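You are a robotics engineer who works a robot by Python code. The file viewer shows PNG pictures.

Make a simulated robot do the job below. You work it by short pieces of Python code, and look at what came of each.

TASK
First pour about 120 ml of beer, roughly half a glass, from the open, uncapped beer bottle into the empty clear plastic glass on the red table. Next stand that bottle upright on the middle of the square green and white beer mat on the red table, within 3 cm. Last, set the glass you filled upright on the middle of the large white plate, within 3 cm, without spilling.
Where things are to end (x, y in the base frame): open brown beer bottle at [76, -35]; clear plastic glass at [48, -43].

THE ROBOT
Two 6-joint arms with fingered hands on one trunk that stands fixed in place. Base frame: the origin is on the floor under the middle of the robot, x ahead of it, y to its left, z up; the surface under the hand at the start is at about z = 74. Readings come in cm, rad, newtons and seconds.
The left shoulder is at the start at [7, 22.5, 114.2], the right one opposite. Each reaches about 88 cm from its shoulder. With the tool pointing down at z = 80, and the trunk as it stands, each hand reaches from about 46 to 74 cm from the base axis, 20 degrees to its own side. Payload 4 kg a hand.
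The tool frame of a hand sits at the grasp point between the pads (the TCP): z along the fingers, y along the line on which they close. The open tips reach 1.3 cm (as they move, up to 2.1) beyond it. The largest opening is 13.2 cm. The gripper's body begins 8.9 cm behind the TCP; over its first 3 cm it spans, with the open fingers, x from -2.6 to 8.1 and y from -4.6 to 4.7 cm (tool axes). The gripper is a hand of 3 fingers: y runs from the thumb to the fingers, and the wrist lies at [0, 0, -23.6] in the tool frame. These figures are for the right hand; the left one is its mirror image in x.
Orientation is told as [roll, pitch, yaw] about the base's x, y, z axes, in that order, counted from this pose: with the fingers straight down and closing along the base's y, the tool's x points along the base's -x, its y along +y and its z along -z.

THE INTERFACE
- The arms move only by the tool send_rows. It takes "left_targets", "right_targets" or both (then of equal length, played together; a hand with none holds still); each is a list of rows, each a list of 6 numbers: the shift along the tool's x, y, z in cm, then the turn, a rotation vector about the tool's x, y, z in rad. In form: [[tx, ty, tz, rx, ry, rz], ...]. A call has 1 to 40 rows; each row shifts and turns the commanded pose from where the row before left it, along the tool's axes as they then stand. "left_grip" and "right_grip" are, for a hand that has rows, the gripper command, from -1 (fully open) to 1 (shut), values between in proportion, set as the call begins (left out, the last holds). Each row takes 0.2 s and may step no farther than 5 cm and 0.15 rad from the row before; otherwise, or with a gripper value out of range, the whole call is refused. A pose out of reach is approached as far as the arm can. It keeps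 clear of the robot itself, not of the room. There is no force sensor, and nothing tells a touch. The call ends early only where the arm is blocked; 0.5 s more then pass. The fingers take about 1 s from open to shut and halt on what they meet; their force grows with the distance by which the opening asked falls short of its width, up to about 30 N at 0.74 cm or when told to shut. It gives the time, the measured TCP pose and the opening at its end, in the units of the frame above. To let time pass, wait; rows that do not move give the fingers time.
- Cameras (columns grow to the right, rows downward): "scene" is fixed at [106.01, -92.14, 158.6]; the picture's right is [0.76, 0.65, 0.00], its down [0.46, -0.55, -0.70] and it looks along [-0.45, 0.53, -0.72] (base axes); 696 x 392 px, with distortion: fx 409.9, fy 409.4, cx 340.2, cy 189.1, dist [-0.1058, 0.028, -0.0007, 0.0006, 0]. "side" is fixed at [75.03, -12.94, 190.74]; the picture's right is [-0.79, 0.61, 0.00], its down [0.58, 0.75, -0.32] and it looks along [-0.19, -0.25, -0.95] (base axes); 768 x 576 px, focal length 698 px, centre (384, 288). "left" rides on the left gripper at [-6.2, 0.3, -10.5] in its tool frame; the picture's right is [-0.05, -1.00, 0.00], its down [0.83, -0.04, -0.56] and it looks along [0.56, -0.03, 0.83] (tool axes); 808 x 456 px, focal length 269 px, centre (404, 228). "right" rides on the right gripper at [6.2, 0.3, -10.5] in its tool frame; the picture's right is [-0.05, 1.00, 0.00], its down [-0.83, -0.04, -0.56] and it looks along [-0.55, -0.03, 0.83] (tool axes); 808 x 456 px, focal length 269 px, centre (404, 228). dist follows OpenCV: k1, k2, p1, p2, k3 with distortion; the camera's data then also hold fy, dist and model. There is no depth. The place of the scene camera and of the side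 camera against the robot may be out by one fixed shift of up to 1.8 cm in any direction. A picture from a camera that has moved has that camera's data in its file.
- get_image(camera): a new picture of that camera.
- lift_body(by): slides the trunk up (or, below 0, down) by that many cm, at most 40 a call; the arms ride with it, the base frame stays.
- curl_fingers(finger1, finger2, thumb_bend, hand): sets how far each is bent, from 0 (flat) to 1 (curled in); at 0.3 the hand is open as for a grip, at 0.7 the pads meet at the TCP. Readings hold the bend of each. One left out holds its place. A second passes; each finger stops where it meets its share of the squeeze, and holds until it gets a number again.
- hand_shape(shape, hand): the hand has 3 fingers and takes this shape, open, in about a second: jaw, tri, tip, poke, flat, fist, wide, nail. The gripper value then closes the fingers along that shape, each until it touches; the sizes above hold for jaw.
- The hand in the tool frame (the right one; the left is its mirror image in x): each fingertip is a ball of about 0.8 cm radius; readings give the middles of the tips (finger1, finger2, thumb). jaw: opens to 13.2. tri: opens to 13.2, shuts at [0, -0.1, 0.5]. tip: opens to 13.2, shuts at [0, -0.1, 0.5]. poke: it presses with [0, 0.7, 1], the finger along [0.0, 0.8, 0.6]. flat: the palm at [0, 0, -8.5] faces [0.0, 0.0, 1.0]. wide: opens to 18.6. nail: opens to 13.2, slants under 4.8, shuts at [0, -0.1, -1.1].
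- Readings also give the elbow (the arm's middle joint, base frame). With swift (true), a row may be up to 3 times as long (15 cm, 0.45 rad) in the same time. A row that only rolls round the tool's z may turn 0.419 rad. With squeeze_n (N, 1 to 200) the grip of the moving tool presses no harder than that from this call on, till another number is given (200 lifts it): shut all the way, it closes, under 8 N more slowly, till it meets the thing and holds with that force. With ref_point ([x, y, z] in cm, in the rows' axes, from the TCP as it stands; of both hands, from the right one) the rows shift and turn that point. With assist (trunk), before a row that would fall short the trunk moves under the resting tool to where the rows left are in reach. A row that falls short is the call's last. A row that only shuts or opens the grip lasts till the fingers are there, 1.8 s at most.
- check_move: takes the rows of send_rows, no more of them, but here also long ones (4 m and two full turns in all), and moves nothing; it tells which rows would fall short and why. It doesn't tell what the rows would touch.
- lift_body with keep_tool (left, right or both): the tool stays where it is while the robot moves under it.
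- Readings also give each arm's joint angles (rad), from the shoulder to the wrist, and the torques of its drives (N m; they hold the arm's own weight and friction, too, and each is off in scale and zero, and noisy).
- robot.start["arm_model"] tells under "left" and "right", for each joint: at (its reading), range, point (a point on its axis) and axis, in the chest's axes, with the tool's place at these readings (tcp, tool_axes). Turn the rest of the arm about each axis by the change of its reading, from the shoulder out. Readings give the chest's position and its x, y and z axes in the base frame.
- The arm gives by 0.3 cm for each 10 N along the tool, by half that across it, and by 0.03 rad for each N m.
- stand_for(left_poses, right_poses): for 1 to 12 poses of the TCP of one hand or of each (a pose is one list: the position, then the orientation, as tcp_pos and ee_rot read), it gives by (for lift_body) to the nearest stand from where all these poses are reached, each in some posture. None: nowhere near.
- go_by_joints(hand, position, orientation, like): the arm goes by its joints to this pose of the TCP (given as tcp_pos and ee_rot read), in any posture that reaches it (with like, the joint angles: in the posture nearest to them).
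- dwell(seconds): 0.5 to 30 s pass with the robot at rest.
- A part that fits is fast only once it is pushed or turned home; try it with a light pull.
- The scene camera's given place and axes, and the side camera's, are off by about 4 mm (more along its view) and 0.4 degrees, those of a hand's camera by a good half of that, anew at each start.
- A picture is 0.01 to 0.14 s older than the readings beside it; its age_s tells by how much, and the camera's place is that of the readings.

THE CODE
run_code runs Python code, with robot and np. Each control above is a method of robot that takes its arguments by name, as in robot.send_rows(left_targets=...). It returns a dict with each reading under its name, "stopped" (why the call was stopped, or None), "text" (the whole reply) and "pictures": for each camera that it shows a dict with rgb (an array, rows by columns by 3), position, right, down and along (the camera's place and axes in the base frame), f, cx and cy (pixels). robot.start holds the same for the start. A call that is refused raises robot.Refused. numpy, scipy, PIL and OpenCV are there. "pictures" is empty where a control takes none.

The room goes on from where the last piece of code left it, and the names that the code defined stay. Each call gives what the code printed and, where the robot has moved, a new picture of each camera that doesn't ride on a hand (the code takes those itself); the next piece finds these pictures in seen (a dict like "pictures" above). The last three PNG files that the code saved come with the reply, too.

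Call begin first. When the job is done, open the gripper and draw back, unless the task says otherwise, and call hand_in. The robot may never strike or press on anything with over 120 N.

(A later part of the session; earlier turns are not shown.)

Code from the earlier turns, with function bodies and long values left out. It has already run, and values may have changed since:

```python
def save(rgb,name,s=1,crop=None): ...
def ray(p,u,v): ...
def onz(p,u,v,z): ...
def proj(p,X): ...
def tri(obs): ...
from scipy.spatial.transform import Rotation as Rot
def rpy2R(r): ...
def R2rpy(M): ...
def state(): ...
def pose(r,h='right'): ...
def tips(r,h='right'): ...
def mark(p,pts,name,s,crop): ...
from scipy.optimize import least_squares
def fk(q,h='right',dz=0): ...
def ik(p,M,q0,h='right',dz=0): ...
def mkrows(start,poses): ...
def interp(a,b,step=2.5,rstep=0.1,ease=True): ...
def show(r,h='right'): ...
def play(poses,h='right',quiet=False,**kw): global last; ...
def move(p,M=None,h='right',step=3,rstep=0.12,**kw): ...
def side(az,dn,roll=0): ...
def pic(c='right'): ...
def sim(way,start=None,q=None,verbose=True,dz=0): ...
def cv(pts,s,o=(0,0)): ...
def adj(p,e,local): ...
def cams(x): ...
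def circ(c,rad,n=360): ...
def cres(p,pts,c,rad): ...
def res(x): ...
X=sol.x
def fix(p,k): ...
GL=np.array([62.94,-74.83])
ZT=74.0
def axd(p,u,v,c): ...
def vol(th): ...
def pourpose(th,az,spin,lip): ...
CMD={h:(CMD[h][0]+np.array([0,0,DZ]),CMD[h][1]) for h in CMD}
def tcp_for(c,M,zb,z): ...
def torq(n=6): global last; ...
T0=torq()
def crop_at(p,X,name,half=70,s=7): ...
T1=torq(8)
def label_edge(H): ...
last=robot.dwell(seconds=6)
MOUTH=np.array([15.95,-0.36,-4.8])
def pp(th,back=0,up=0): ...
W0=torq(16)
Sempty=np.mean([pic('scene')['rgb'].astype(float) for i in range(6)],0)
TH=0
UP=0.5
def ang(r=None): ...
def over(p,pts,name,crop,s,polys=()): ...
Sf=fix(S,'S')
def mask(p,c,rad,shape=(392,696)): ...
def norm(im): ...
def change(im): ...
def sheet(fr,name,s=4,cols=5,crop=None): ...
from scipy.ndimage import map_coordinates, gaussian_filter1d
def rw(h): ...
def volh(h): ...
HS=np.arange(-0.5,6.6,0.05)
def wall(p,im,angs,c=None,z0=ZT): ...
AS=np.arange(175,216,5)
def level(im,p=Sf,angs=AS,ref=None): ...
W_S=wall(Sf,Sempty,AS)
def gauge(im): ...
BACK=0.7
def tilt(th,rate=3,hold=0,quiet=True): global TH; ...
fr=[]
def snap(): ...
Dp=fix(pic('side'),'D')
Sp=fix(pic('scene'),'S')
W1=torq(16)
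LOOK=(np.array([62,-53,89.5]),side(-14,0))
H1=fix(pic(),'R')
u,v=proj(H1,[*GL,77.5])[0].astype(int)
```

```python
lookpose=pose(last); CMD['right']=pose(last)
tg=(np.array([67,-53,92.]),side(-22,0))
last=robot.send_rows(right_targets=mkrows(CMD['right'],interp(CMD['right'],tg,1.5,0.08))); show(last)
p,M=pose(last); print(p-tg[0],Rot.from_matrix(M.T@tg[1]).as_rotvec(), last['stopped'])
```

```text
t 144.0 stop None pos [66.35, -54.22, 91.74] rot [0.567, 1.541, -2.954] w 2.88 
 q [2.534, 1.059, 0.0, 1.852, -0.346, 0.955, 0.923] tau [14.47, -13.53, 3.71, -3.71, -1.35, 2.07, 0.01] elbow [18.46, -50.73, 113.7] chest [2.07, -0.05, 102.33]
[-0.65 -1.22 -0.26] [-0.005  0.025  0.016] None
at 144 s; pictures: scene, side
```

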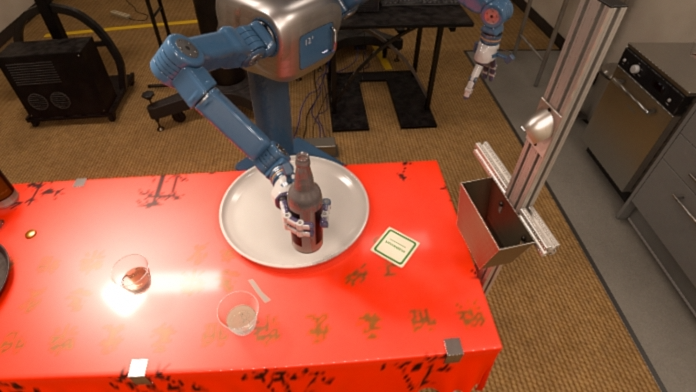

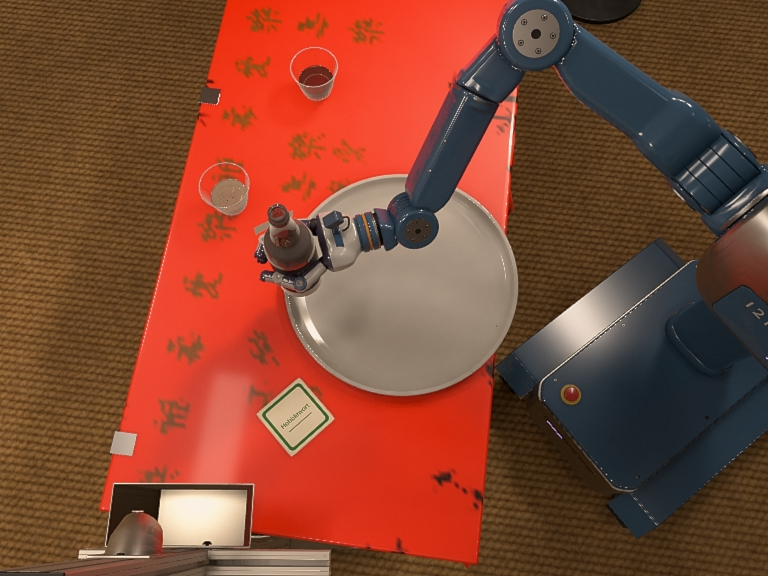

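```python
A=LOOK[1]@lookpose[1].T
CMD['right']=(LOOK[0]+A@(tg[0]-lookpose[0]),A@tg[1])
print(p-CMD['right'][0],Rot.from_matrix(M.T@CMD['right'][1]).as_rotvec())
move(pp(0)[0]+[0,0,2],pp(0)[1],step=2.5,quiet=True); move(*pp(0),step=0.8)
W1b=torq(16); print(W1b[0],W1b[0]-W0[0])
Hb1=fix(pic(),'R'); Pb1=pose(last)
TH=0; tilt(74,2.5,2,quiet=False); print(ang(),label_edge(pic()))
Dp=fix(pic('side'),'D'); Sp=fix(pic('scene'),'S'); p,M=pose(last); m=p+M@MOUTH; print(m,gauge(Sp['rgb']))
over(Sp,[m],'b.png',(200,250,330,350),8); over(Dp,[m],'c.png',(180,140,290,250),8);
```

```text
[-0.113  0.112 -0.296] [ 0.006 -0.007 -0.006]
t 148.1 stop None pos [73.34, -65.81, 89.29] rot [-1.375, 1.563, 1.032] w 2.88 
 q [2.049, 0.644, 0.0, 1.236, 0.173, 0.906, 1.199] tau [21.32, -8.41, 3.64, -7.76, -0.82, 2.29, -0.04] elbow [31.33, -41.61, 111.62] chest [2.08, -0.07, 102.33]
 err [-0.121  0.037 -0.26 ] 0.008
[21.072 -7.876  3.543 -8.112 -0.78   2.301 -0.027] [-0.366  0.188  0.01   0.153  0.05  -0.093  0.005]
t 162.7 stop None pos [75.53, -61.9, 81.42] rot [-1.361, 0.276, 1.041] w 2.88 
 q [1.946, 0.599, 0.0, 1.187, 0.087, 0.7, 2.601] tau [22.61, -5.77, 3.77, -7.61, -0.49, 2.3, 0.0] elbow [33.0, -40.58, 109.35] chest [2.08, -0.06, 102.33]
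 err [-0.129  0.14   0.019] 0.007
74.18636485438928 [339, 344, 344, 338, 327]
[ 63.974 -72.49   87.067] 2.617342932984211
at 164 s; pictures: scene, side, b.png, c.png
```

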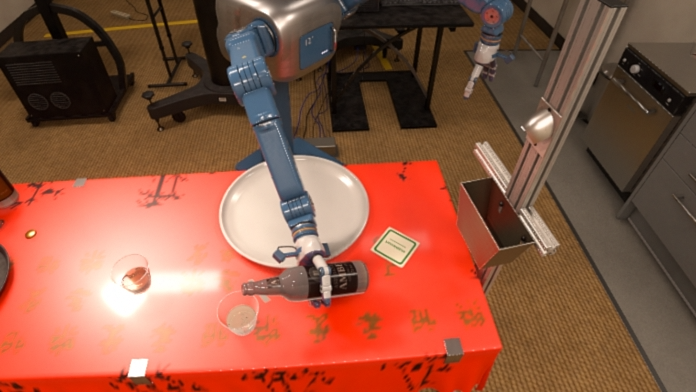

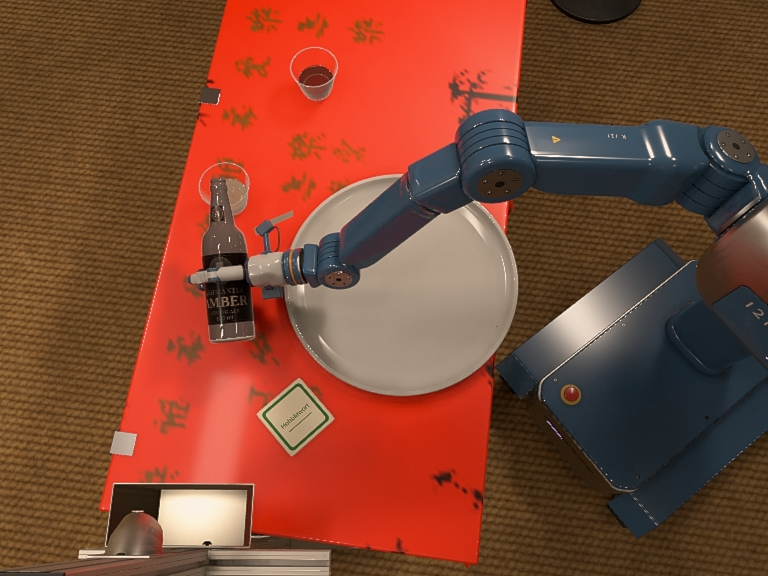

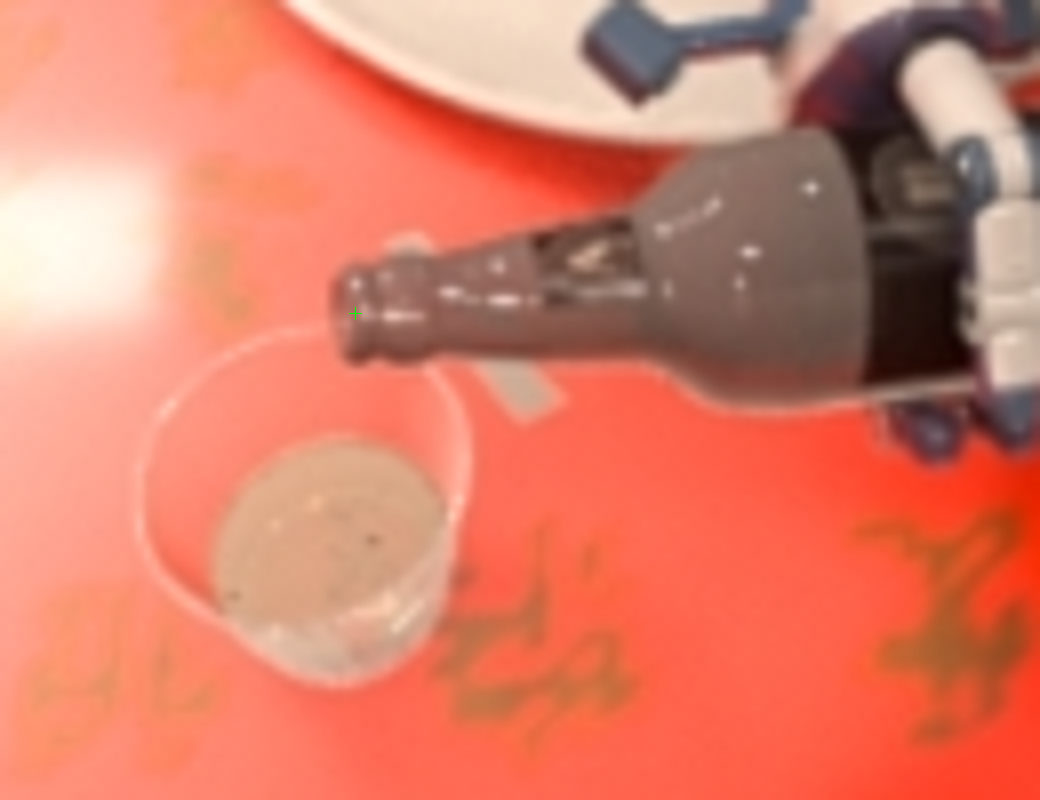

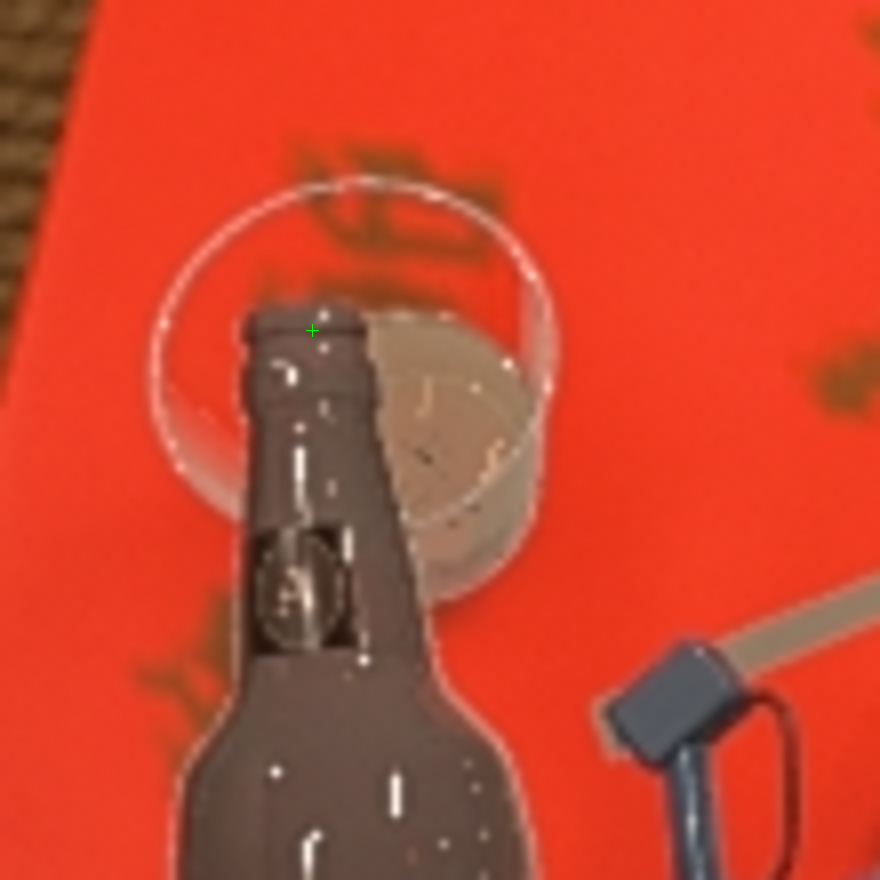

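```python
AS=np.arange(190,226,5); W_S=wall(Sf,Sempty,AS)
def gauge(im):
    d=wall(Sf,norm(im),AS)-W_S; f=np.maximum(np.maximum(d[...,1]-d[...,2],d[...,1]),-d[...,0]); out=[]
    for g in f:
        g=gaussian_filter1d(g,2); ok=np.where((g>21)&(HS<6))[0]
        if len(ok)==0: out.append(0); continue
        i=ok[-1]; out.append(HS[i]+0.05*(g[i]-21)/max(1e-6,g[i]-g[i+1]))
    return float(np.median(out))
print([round(gauge(im),2) for _,im in fr]); h0=gauge(pic('scene')['rgb']); print(h0)
assert 2.5<h0<2.95
BACK=0.2; fr=[]
tilt(79,1.5); tilt(82,1)
try:
    for i in range(22):
        h=snap()
        if h>4.25: break
        tilt(min(TH+(0.3 if h<3.9 else 0.15),85))
finally:
    TOP=TH; tilt(TH-10,3.5,3)
last=robot.dwell(seconds=2); snap()
sheet(fr[-20:],'a.png'); print(TOP,label_edge(pic()))
Dp=fix(pic('side'),'D'); Sp=fix(pic('scene'),'S')
over(Sp,[],'b.png',(210,283,270,343),14,[circ([*GL,ZT+4.4],rw(4.4),60)]); over(Dp,[],'c.png',(192,155,258,221),13,[circ([*GL,ZT+4.4],rw(4.4),60)]);
```

```text
[0.03, 0.95, 1.22, 1.34, 1.56, 1.89, 1.88, 2.21, 2.6, 2.67, 2.87, 2.7]
2.6973312735440302
82.3 t166.4 h3.03 79ml
82.3 t167.4 h3.19 84ml
82.8 t168.6 h3.33 89ml
82.8 t169.5 h3.45 94ml
83.6 t170.5 h3.55 97ml
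83.6 t171.4 h3.76 105ml
84.2 t172.6 h3.93 112ml
84.2 t173.5 h4.11 118ml
84.2 t174.3 h4.30 126ml
74.4 t178.3 h4.40 130ml
84.1 [340, 344, 344, 338, 327]
at 178 s; pictures: scene, side, a.png, b.png, c.png
```

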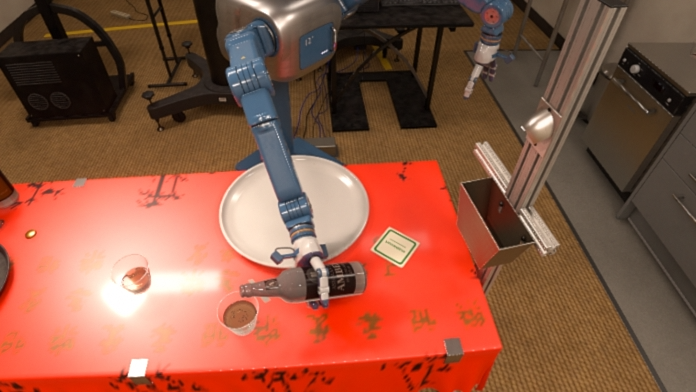

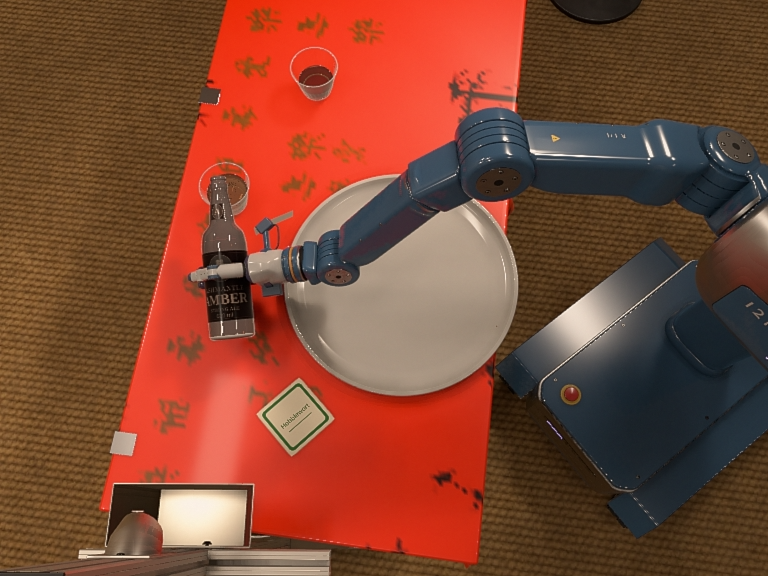

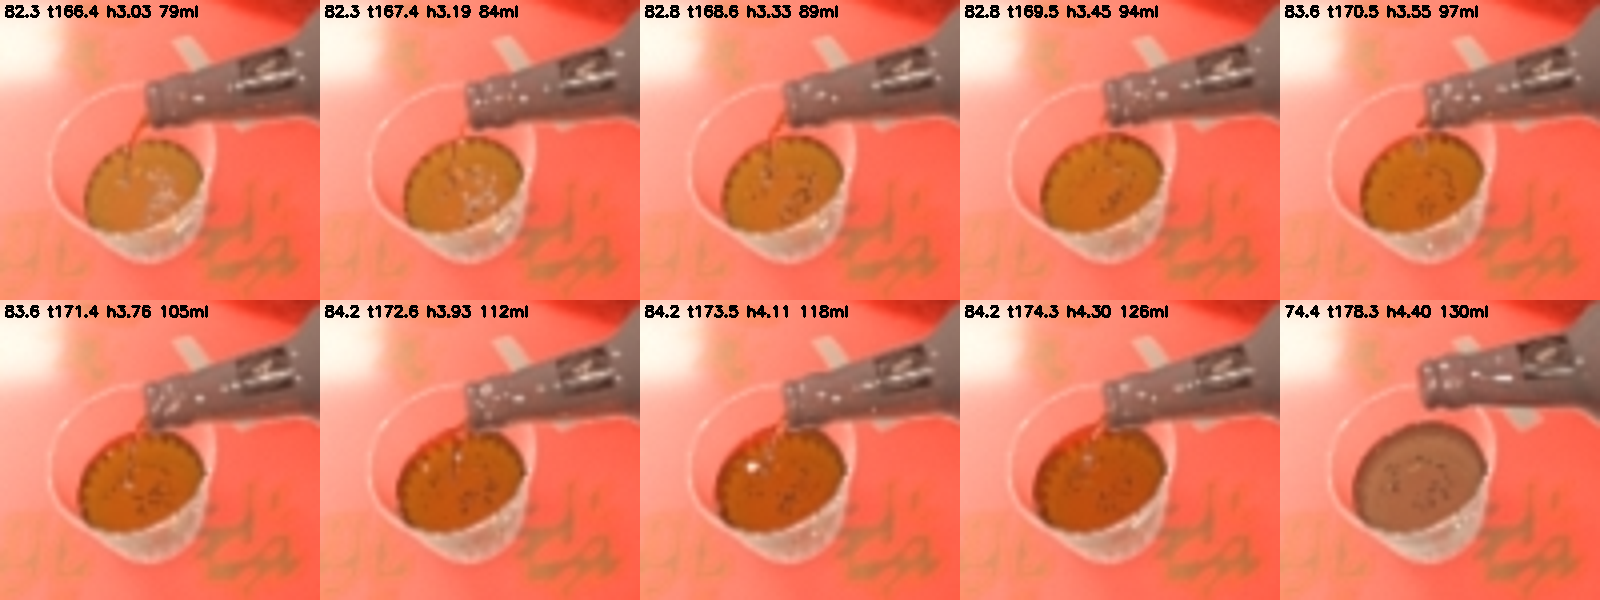

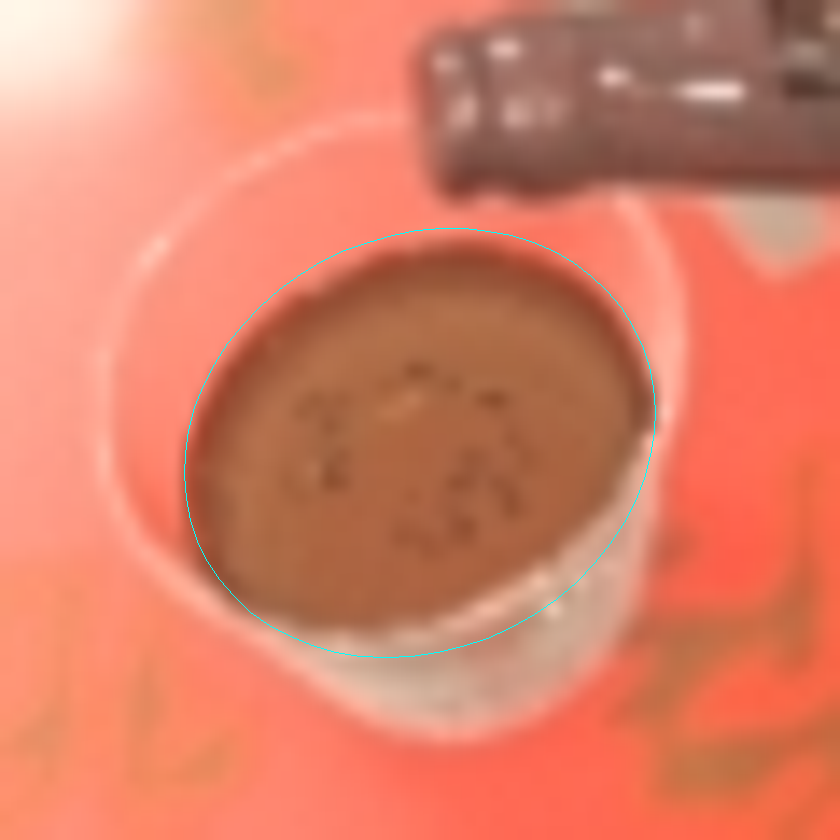

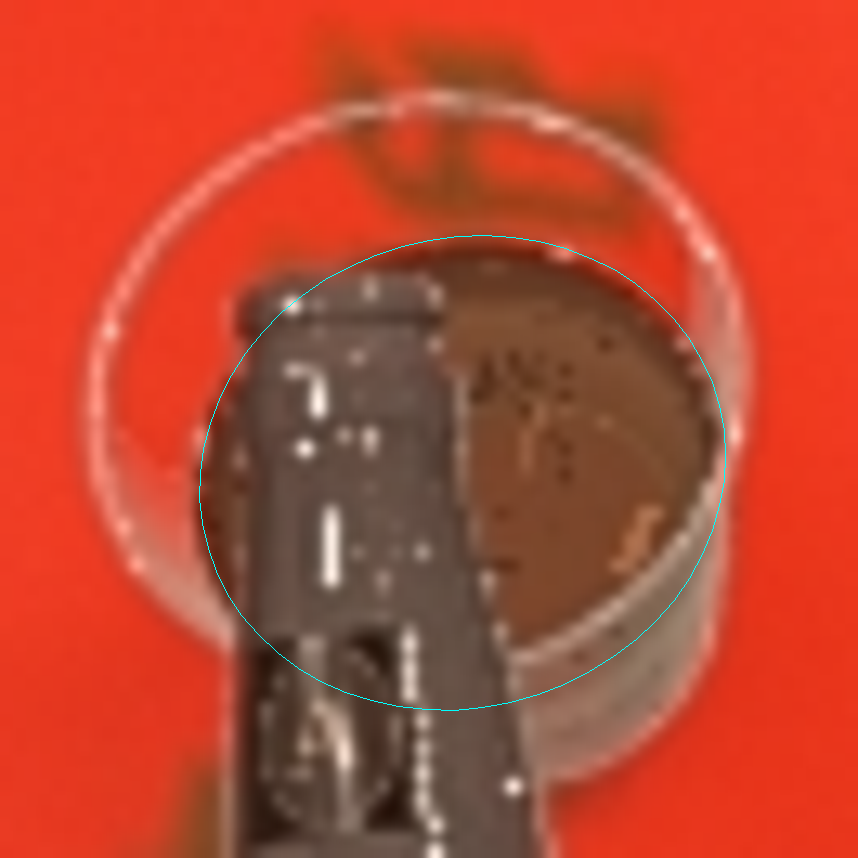

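```python
tilt(0,3)
move(pp(0)[0]+[0,0,2],pp(0)[1],step=0.8,quiet=True); move(*pp(0),step=0.8)
W2=torq(24); print(W2[0],W2[0]-W0[0], label_edge(pic()))
Hb2=fix(pic(),'R'); Pb2=pose(last)
LOOK=(np.array([64.5,-52,89.8]),side(-19,0))
sim([('look',*LOOK)],dz=-12)
ck=robot.check_move(right_targets=mkrows(CMD['right'],interp(CMD['right'],LOOK,2.5,0.12))); print(ck['text'])
save(np.vstack([Hb1['rgb'],Hb2['rgb']]),'a.png',1.2)
```

```text
t 185.9 stop None pos [73.31, -65.67, 89.34] rot [-1.388, 1.566, 1.024] w 2.88 
 q [2.053, 0.646, 0.0, 1.241, 0.169, 0.908, 1.197] tau [21.28, -7.55, 3.53, -7.31, -0.72, 2.14, -0.11] elbow [31.4, -42.18, 111.52] chest [2.07, -0.06, 102.33]
 err [-0.151  0.177 -0.21 ] 0.006
[20.782 -7.857  3.657 -7.844 -0.752  2.208 -0.041] [-0.656  0.207  0.124  0.421  0.078 -0.186 -0.009] [340, 345, 344, 339, 328]
look [ 2.531  1.156  0.     1.933 -0.461  1.011  0.902] maxstep 0.1 err 0.0 [ 19.269 -52.028 110.614  42.151 -44.307  89.799]
every row is in reach
right fingertips at the last pose, as now bent (base frame): [[64.3, -52.5, 90.8], [64.3, -52.5, 88.4], [65.4, -49.5, 89.6]]
at 198 s; pictures: scene, side, a.png
```

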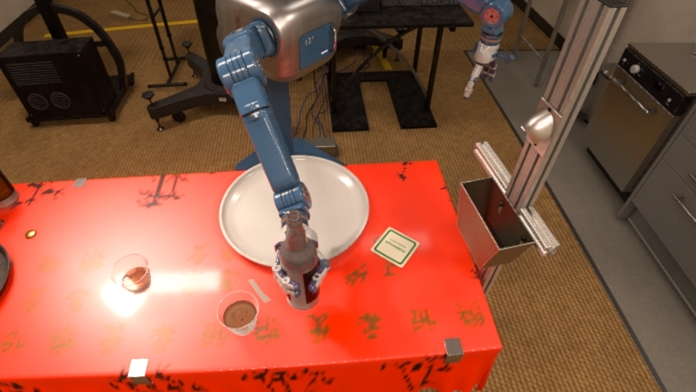

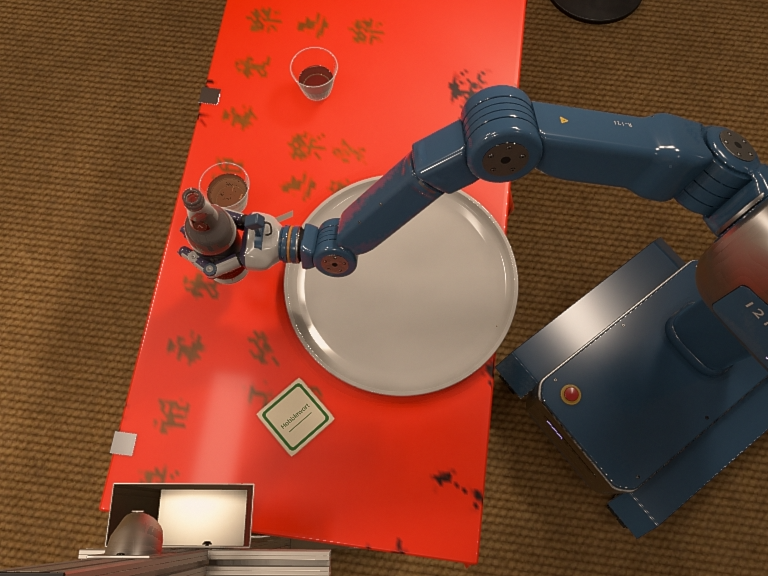

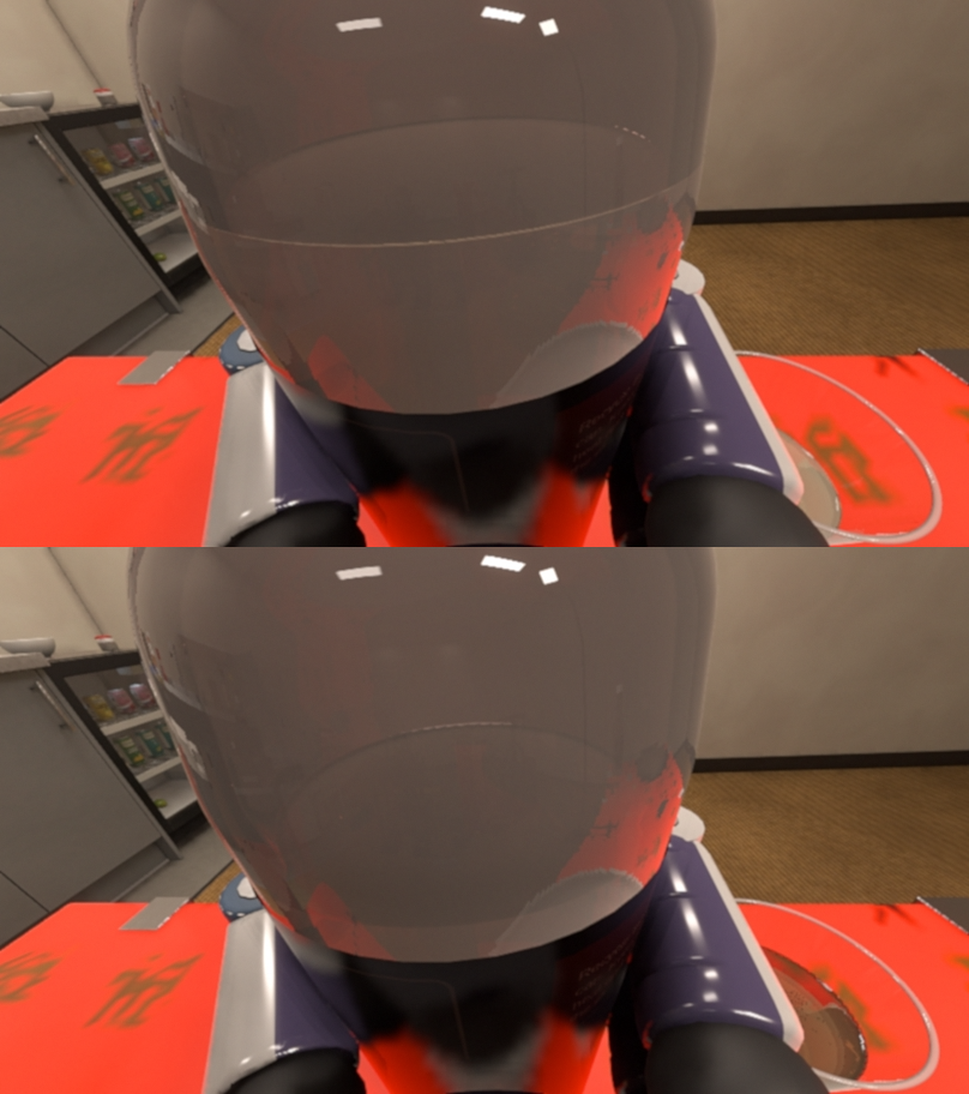

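```python
def jac_tau(q,pt_tool,dz=-12):
    out=[]
    for i in range(7):
        q2=np.array(q,float); q2[i]+=1e-4; a,A,_=fk(q,dz=dz); b,B,_=fk(q2,dz=dz)
        out.append(9.81*((b+B@pt_tool)[2]-(a+A@pt_tool)[2])/1e-4/100)
    return np.array(out)
J=jac_tau(last['right_joint angles'],np.array([0,-0.5,-4.4])); print(J)
Jg=jac_tau([2.18,-0.145,0,1.826,0.037,1.243,1.642],np.array([0,-0.5,-4.4])); print('bottle mass by joint',((T1[0]-T0[0])/Jg)[[0,3,5]])
for W in [W1,W1b,W2]: print(((W[0]-W0[0])/J)[[0,1,3,4,5]]*1000)
move(*LOOK,step=2.5)
last=robot.dwell(seconds=2)
H2=fix(pic(),'R'); u,v=proj(H2,[*GL,77.5])[0].astype(int); print(u,v)
over(H2,[],'b.png',(u-90,v-70,u+110,v+70),6)
over(H2,[],'c.png',(u-90,v-70,u+110,v+70),6,[circ([*GL,ZT+h],rw(h),60) for h in [0.15,4.15]]+[circ([*GL,80.8],4.36,60)]);
```

```text
[ 6.022 -1.749  0.    -3.973 -0.522  1.752  0.049]
code31:9: RuntimeWarning: divide by zero encountered in divide
  Jg=jac_tau([2.18,-0.145,0,1.826,0.037,1.243,1.642],np.array([0,-0.5,-4.4])); print('bottle mass by joint',((T1[0]-T0[0])/Jg)[[0,3,5]])
bottle mass by joint [0.896 1.129 0.997]
code31:10: RuntimeWarning: divide by zero encountered in divide
  for W in [W1,W1b,W2]: print(((W[0]-W0[0])/J)[[0,1,3,4,5]]*1000)
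[ -31.759 -190.85   -26.589 -143.642  -59.217]
[ -60.716 -107.576  -38.546  -95.762  -52.796]
[-108.943 -118.536 -105.935 -150.026 -105.948]
t 201.2 stop None pos [64.46, -51.91, 89.65] rot [-2.971, 1.567, -0.174] w 2.88 
 q [2.485, 1.098, 0.0, 1.927, -0.443, 1.061, 0.955] tau [14.72, -11.74, 3.16, -2.33, -1.22, 1.81, 0.02] elbow [18.25, -51.23, 112.04] chest [2.06, -0.03, 102.33]
 err [-0.04  0.09 -0.15] 0.014
668 287
at 203 s; pictures: scene, side, b.png, c.png
```

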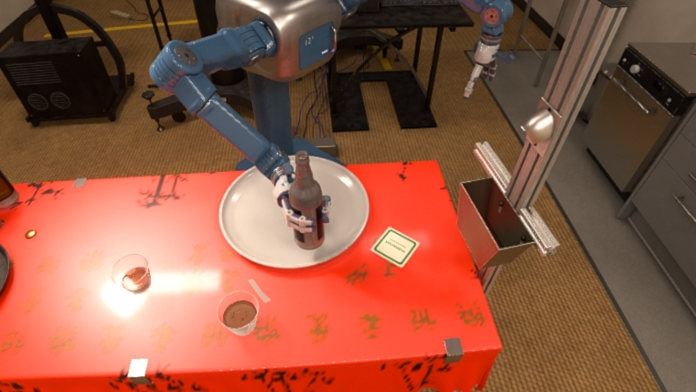

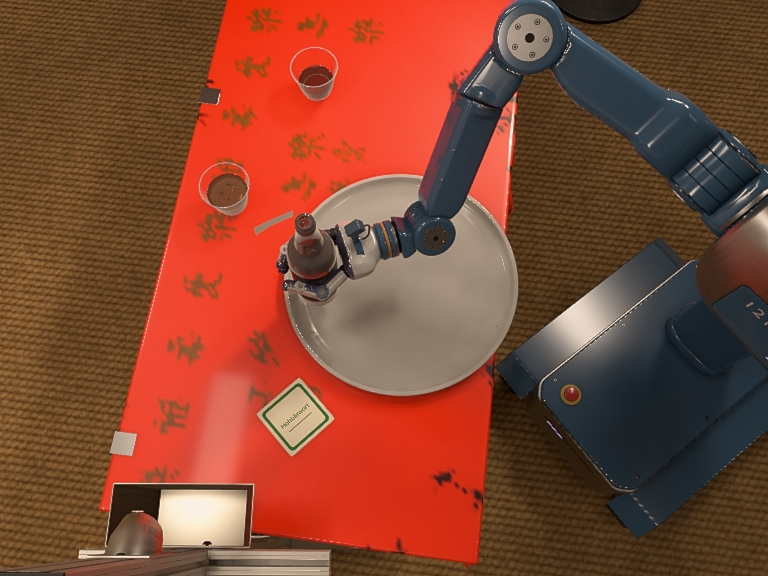

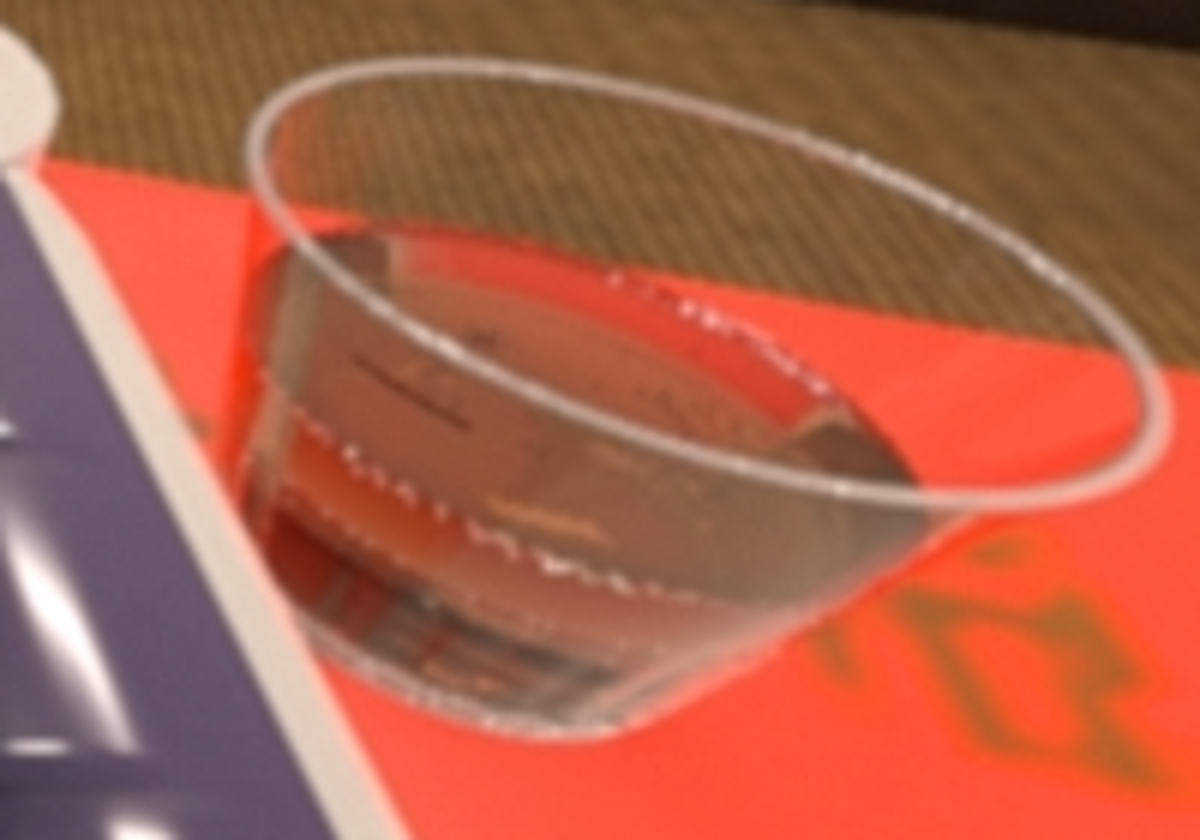

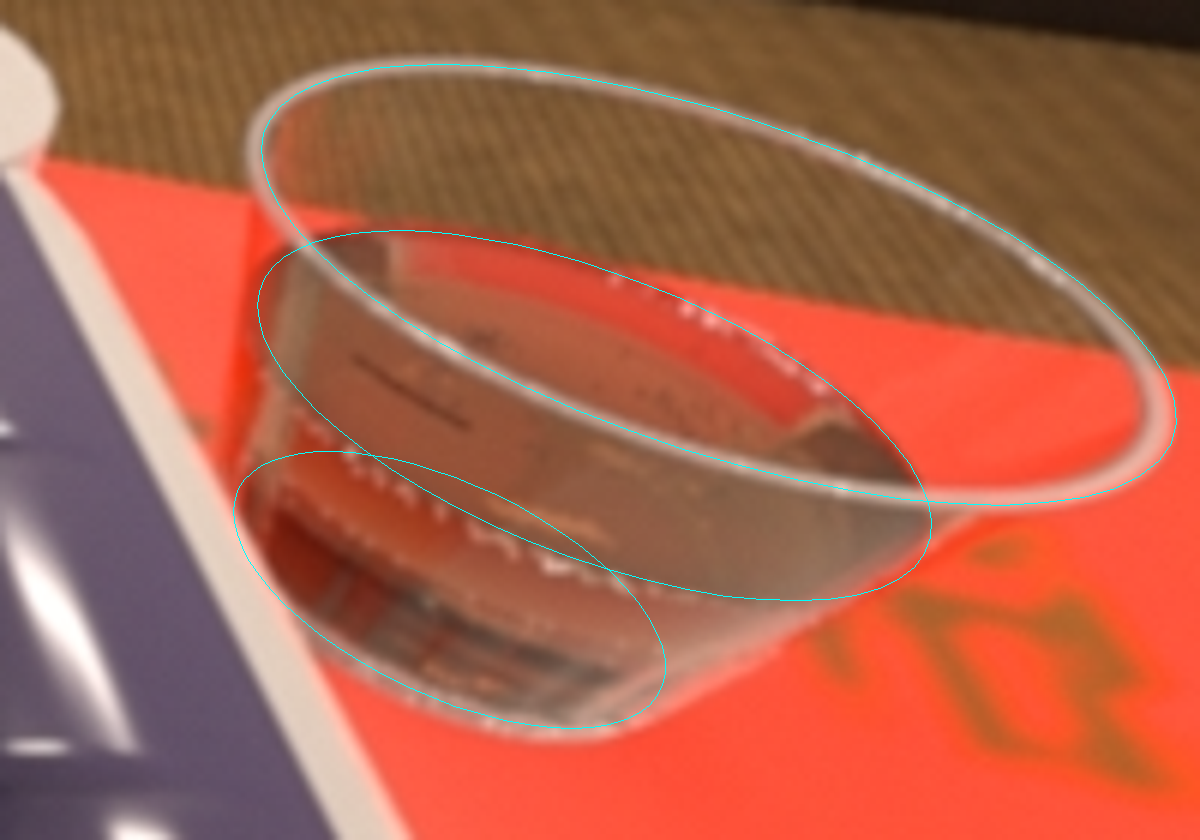

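```python
def fitc(H,pts,x0,rad=None,c=None):
    def f(y):
        return cres(H,pts,np.r_[y[:3]] if c is None else np.r_[c,y[0]],rad if rad else y[1])
    s=least_squares(f,x0); return s.x,np.std(s.fun)
for H,Pb,off,lab,lev in [(Hb1,Pb1,0,[(300,397),(360,408),(430,414),(500,407),(570,385),(640,343)],[(215,230),(280,241),(360,245),(450,241),(560,224),(640,199),(695,174),(500,118),(400,127),(630,130),(655,142),(300,158)]),
                (Hb2,Pb2,547,[(300,944),(360,957),(430,962),(500,955),(570,933),(640,890)],[(470,723),(420,729),(510,723),(360,752),(600,748),(430,926)])]:
    p,M=Pb; c0=p+M@np.array([3,-0.45,-4.55])
    pts=(np.array(lev,float)-[0,off])/1.2
    y,e=fitc(H,pts,c0+[0,0,1],rad=3.35); print('level (r=3.35) tool',M.T@(y-p),e)
# silhouette of the bottle gives its axis distance
for H in [Hb1]:
    p,M=Pb1; o=H['position']; ds=[ray(H,*uv)[1] for uv in cv([(163,180),(706,150)],1.2)]
    a=[np.arctan2(d@M[:,1],d@M[:,2]) for d in ds]; dist=3.67/np.sin(abs(a[1]-a[0])/2); am=np.mean(a); print('axis tool y,z',(M.T@(o-p))[1:]+dist*np.array([np.sin(am),np.cos(am)]))
# liquid circle in the glass from the side view
pts=cv([(300,420),(400,488),(520,552),(620,588),(720,602),(400,228),(520,243),(700,312),(820,385),(900,462),(252,300)],6,(u-90,v-70))
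rp=cv([(257,150),(440,65),(700,100),(960,210),(1160,410),(1000,500),(740,467),(440,345),(300,240)],6,(u-90,v-70))
yr,e=fitc(H2,rp,[*GL,80.8],rad=4.36); print('rim',yr,e)
print('liquid',fitc(H2,pts,[78,3.5],c=yr[:2]))
save(H2['rgb'],'a.png',10,(u-60,v,u+50,v+65))
```

```text
level (r=3.35) tool [ 5.146 -0.061 -4.54 ] 5.912747877728626
level (r=3.35) tool [ 3.618 -0.121 -4.571] 2.1760015256395375
axis tool y,z [-0.126 -4.371]
rim [ 63.049 -74.9    80.723] 0.3478317499021878
liquid (array([77.967,  3.653]), np.float64(0.6823296095858933))
at 203 s; pictures: a.png
```

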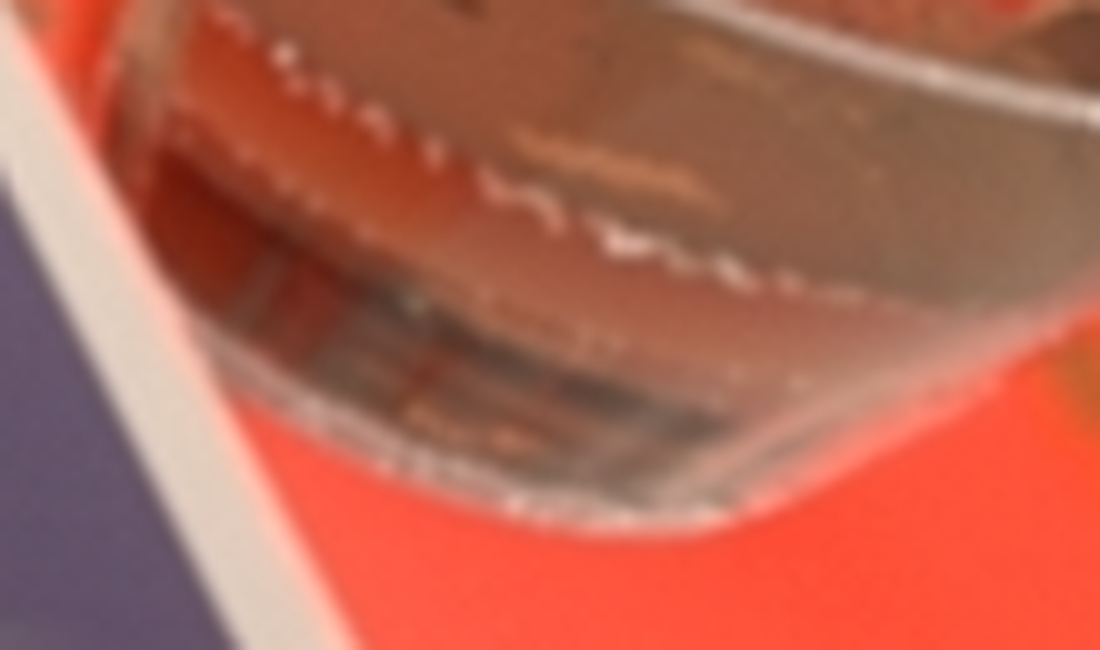

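```python
MT=np.array([76.25,-35.3]); MP=side(-10,1.8)
BOT=np.array([-10.9,-0.05,-4.0])
def place(z,M=None,d=(0,0)):
    M=MP if M is None else M
    return np.r_[MT+d,z]-M@BOT,M
print(place(74.15)[0])
sim([('a',*place(79.2)),('b',*place(74.1))],dz=-12)
move(*place(79.2),step=2.2,quiet=True)
move(*place(75.7),step=1)
Dp=fix(pic('side'),'D'); Sp=fix(pic('scene'),'S'); p,M=pose(last); m=p+M@MOUTH; b=p+M@BOT; print(m,b)
mc=np.c_[X[28:].reshape(8,2)[4:],np.full(4,74.15)]
over(Sp,[m],'b.png',(360,150,450,275),8,[circ(b,3.6,60),circ(m,1.25,30),mc]); over(Dp,[m],'c.png',(230,365,350,470),8,[circ(b,3.6,60),circ(m,1.25,30),mc]);
print(torq(3)[0])
```

```text
[ 80.516 -36.103  84.919]
a [ 2.138  0.264  0.     1.535 -0.057  0.963  1.465] maxstep 0.11 err 0.0 [ 37.323 -30.922 115.574  57.25  -32.002  90.71 ]
b [ 2.003  0.249  0.     1.465 -0.059  1.025  1.5  ] maxstep 0.05 err 0.0 [ 39.026 -30.442 111.723  57.25  -32.002  85.61 ]
t 208.9 stop None pos [80.61, -35.89, 86.4] rot [-0.088, 1.54, 2.872] w 2.87 
 q [2.037, 0.243, 0.0, 1.477, -0.044, 1.011, 1.491] tau [23.2, -3.27, 4.25, -7.1, -0.26, 2.32, 0.02] elbow [36.46, -30.28, 113.74] chest [2.1, -0.06, 102.23]
 err [ 0.094  0.213 -0.069] 0.008
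[ 76.43  -34.8   102.491] [ 76.363 -35.03   75.628]
[23.333 -3.523  3.593 -7.25  -0.19   2.407 -0.02 ]
at 210 s; pictures: scene, side, b.png, c.png
```

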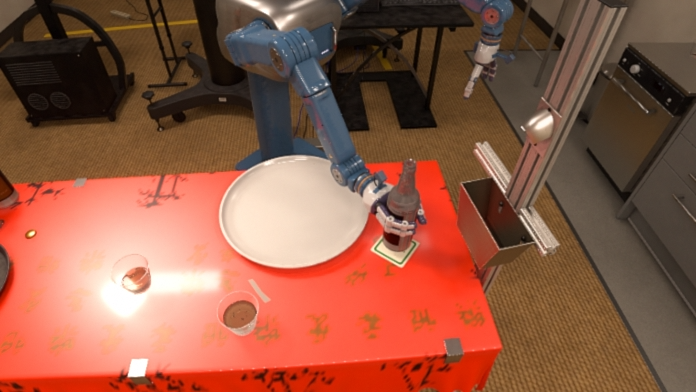

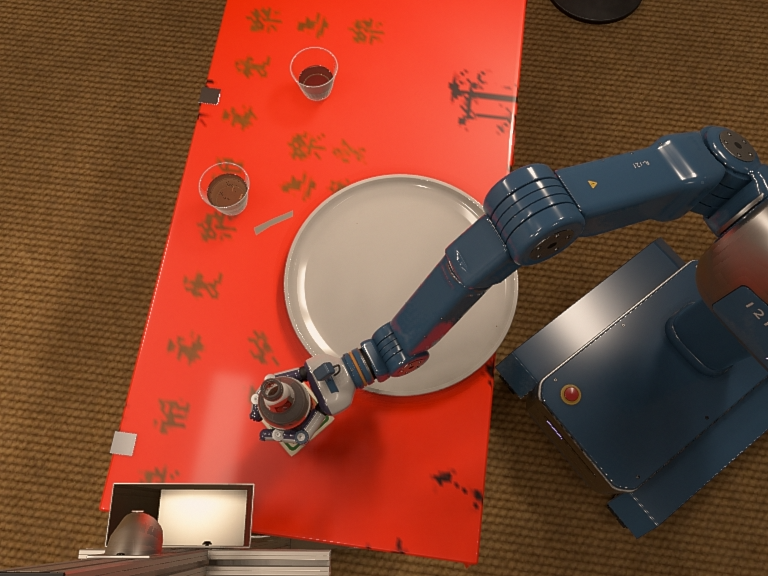

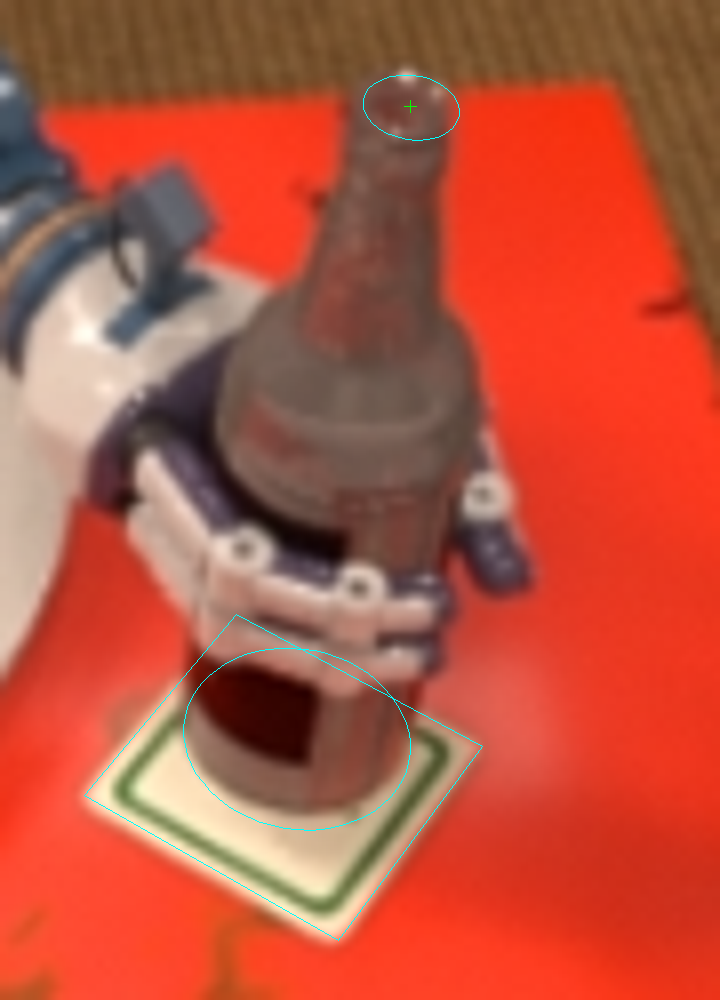

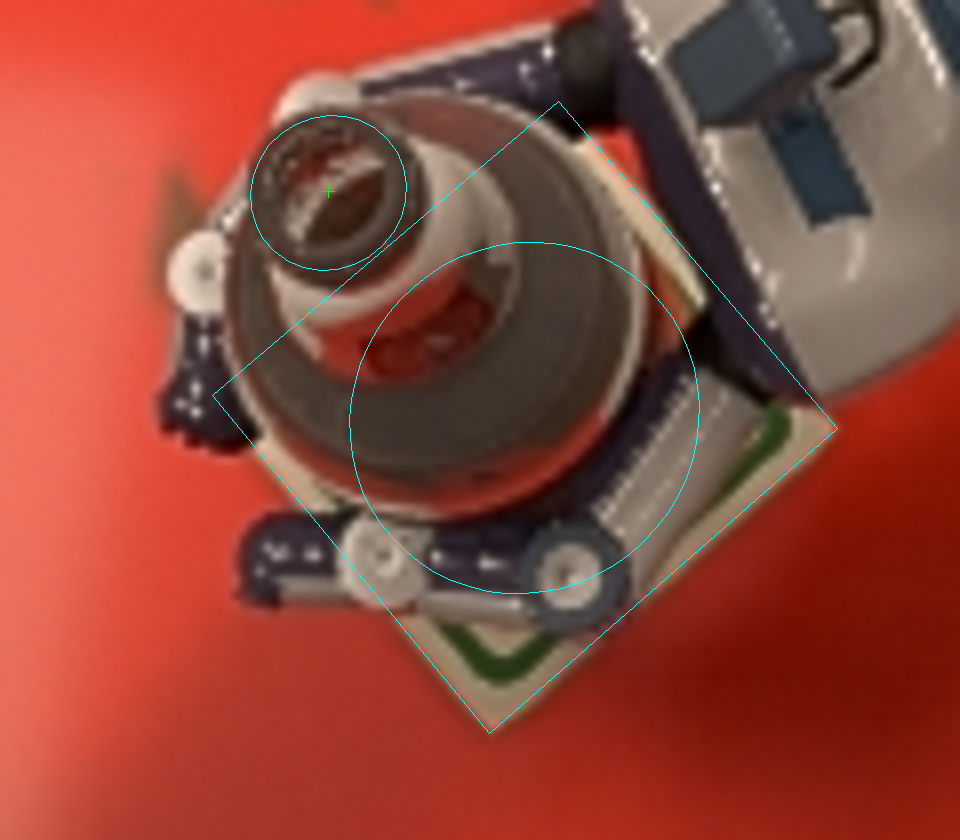

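```python
move(*place(74.7,d=(0,-0.25)),step=0.4,quiet=True)
z=74.7
while z>73.4:
    z-=0.15
    play([place(z,d=(0,-0.25))]*2,quiet=True); t=last['right_joint torques']; p,M=pose(last)
    print(round(z,2),(p+M@BOT).round(2),t[0],t[3],t[5],label_edge(pic())[2])
    if t[5]<1.2: break
Dp=fix(pic('side'),'D'); Sp=fix(pic('scene'),'S'); m=p+M@MOUTH; b=p+M@BOT
over(Sp,[m],'b.png',(360,150,450,275),8,[circ(b,3.6,60),circ(m,1.25,30),mc]);
```

```text
74.55 [ 76.22 -35.55  74.42] 23.42 -7.12 2.35 345
74.4 [ 76.23 -35.39  74.26] 22.85 -7.01 2.51 345
74.25 [ 76.26 -35.49  74.12] 23.29 -6.43 2.4 345
74.1 [ 76.29 -35.42  74.1 ] 22.7 -6.41 1.94 346
73.95 [ 76.29 -35.42  74.06] 18.56 -5.17 1.06 347
at 215 s; pictures: scene, side, b.png
```

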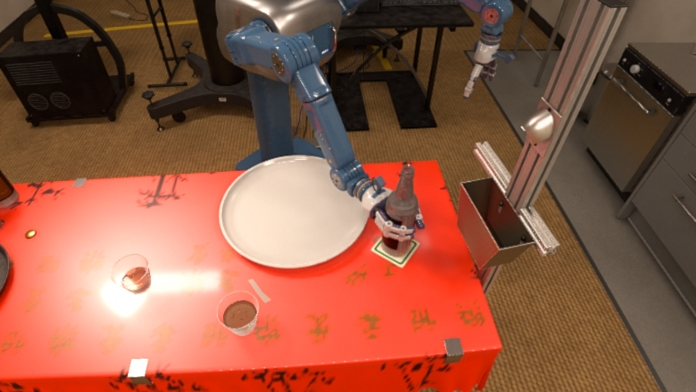

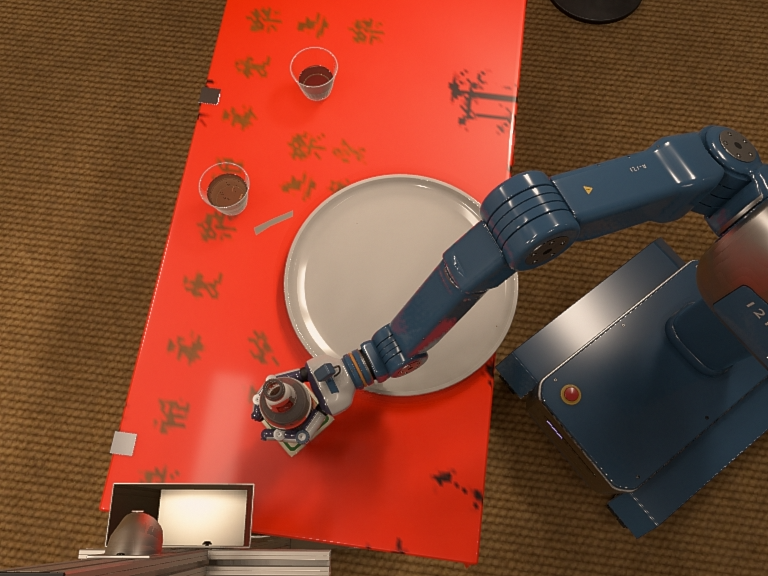

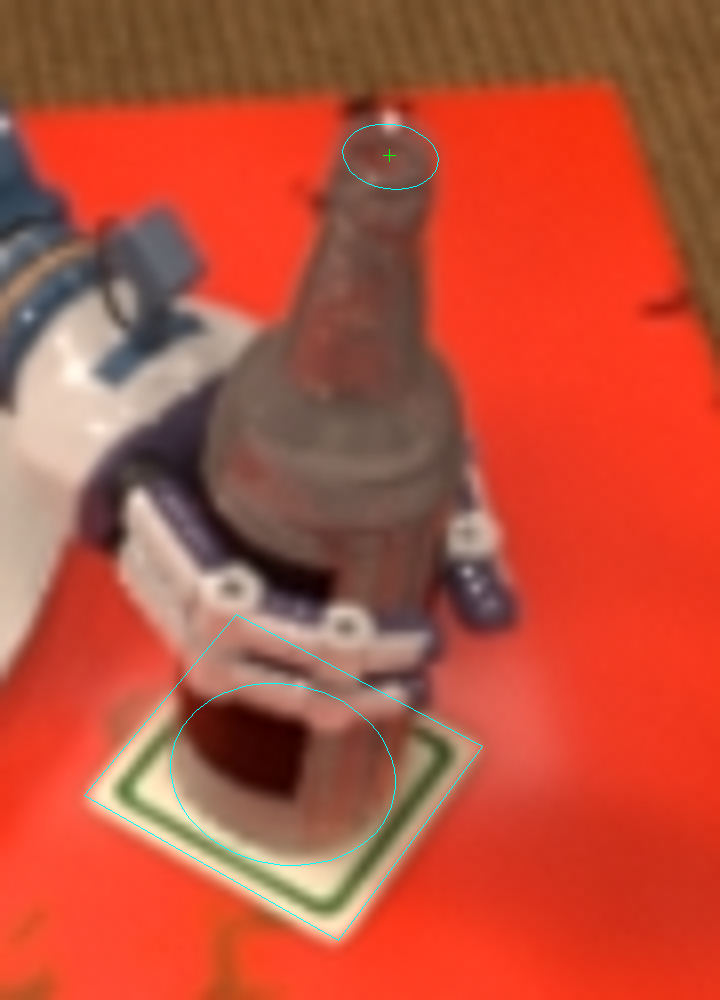

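```python
play([CMD['right']]*4,right_grip=0.45,quiet=True); print(last['right_fingertips'],last['right_joint torques'])
play([CMD['right']]*4,right_grip=0.1,quiet=True); print(last['right_fingertips'],last['right_joint torques'])
play([CMD['right']]*5,right_grip=-0.7); print(last['right_fingertips'])
Dp=fix(pic('side'),'D'); Sp=fix(pic('scene'),'S')
over(Sp,[[*MT,100.95]],'b.png',(360,150,450,275),8); over(Dp,[[*MT,100.95]],'c.png',(220,350,360,480),7);
```

```text
[[1.13, 0.9, 0.09], [-1.26, 0.98, 0.13], [-0.01, -3.0, 0.09]] [15.05, -3.29, 3.63, -2.93, -0.14, 0.28, -0.15]
[[1.21, 3.79, 0.49], [-1.17, 3.78, 0.47], [0.03, -3.93, 0.41]] [16.88, -2.23, 3.4, -3.7, 0.04, 0.65, -0.03]
t 220.4 stop None pos [80.59, -36.2, 84.65] rot [-0.073, 1.545, 2.892] w 11.21 
 q [1.983, 0.244, 0.0, 1.44, -0.054, 1.028, 1.506] tau [17.37, -2.8, 3.52, -3.6, -0.09, 0.73, -0.11] elbow [36.52, -30.21, 112.29] chest [1.82, 0.08, 102.23]
 err [ 0.074  0.153 -0.069] 0.006
[[1.22, 6.35, 0.58], [-1.2, 6.34, 0.47], [-0.01, -6.46, 0.38]]
at 220 s; pictures: scene, side, b.png, c.png
```

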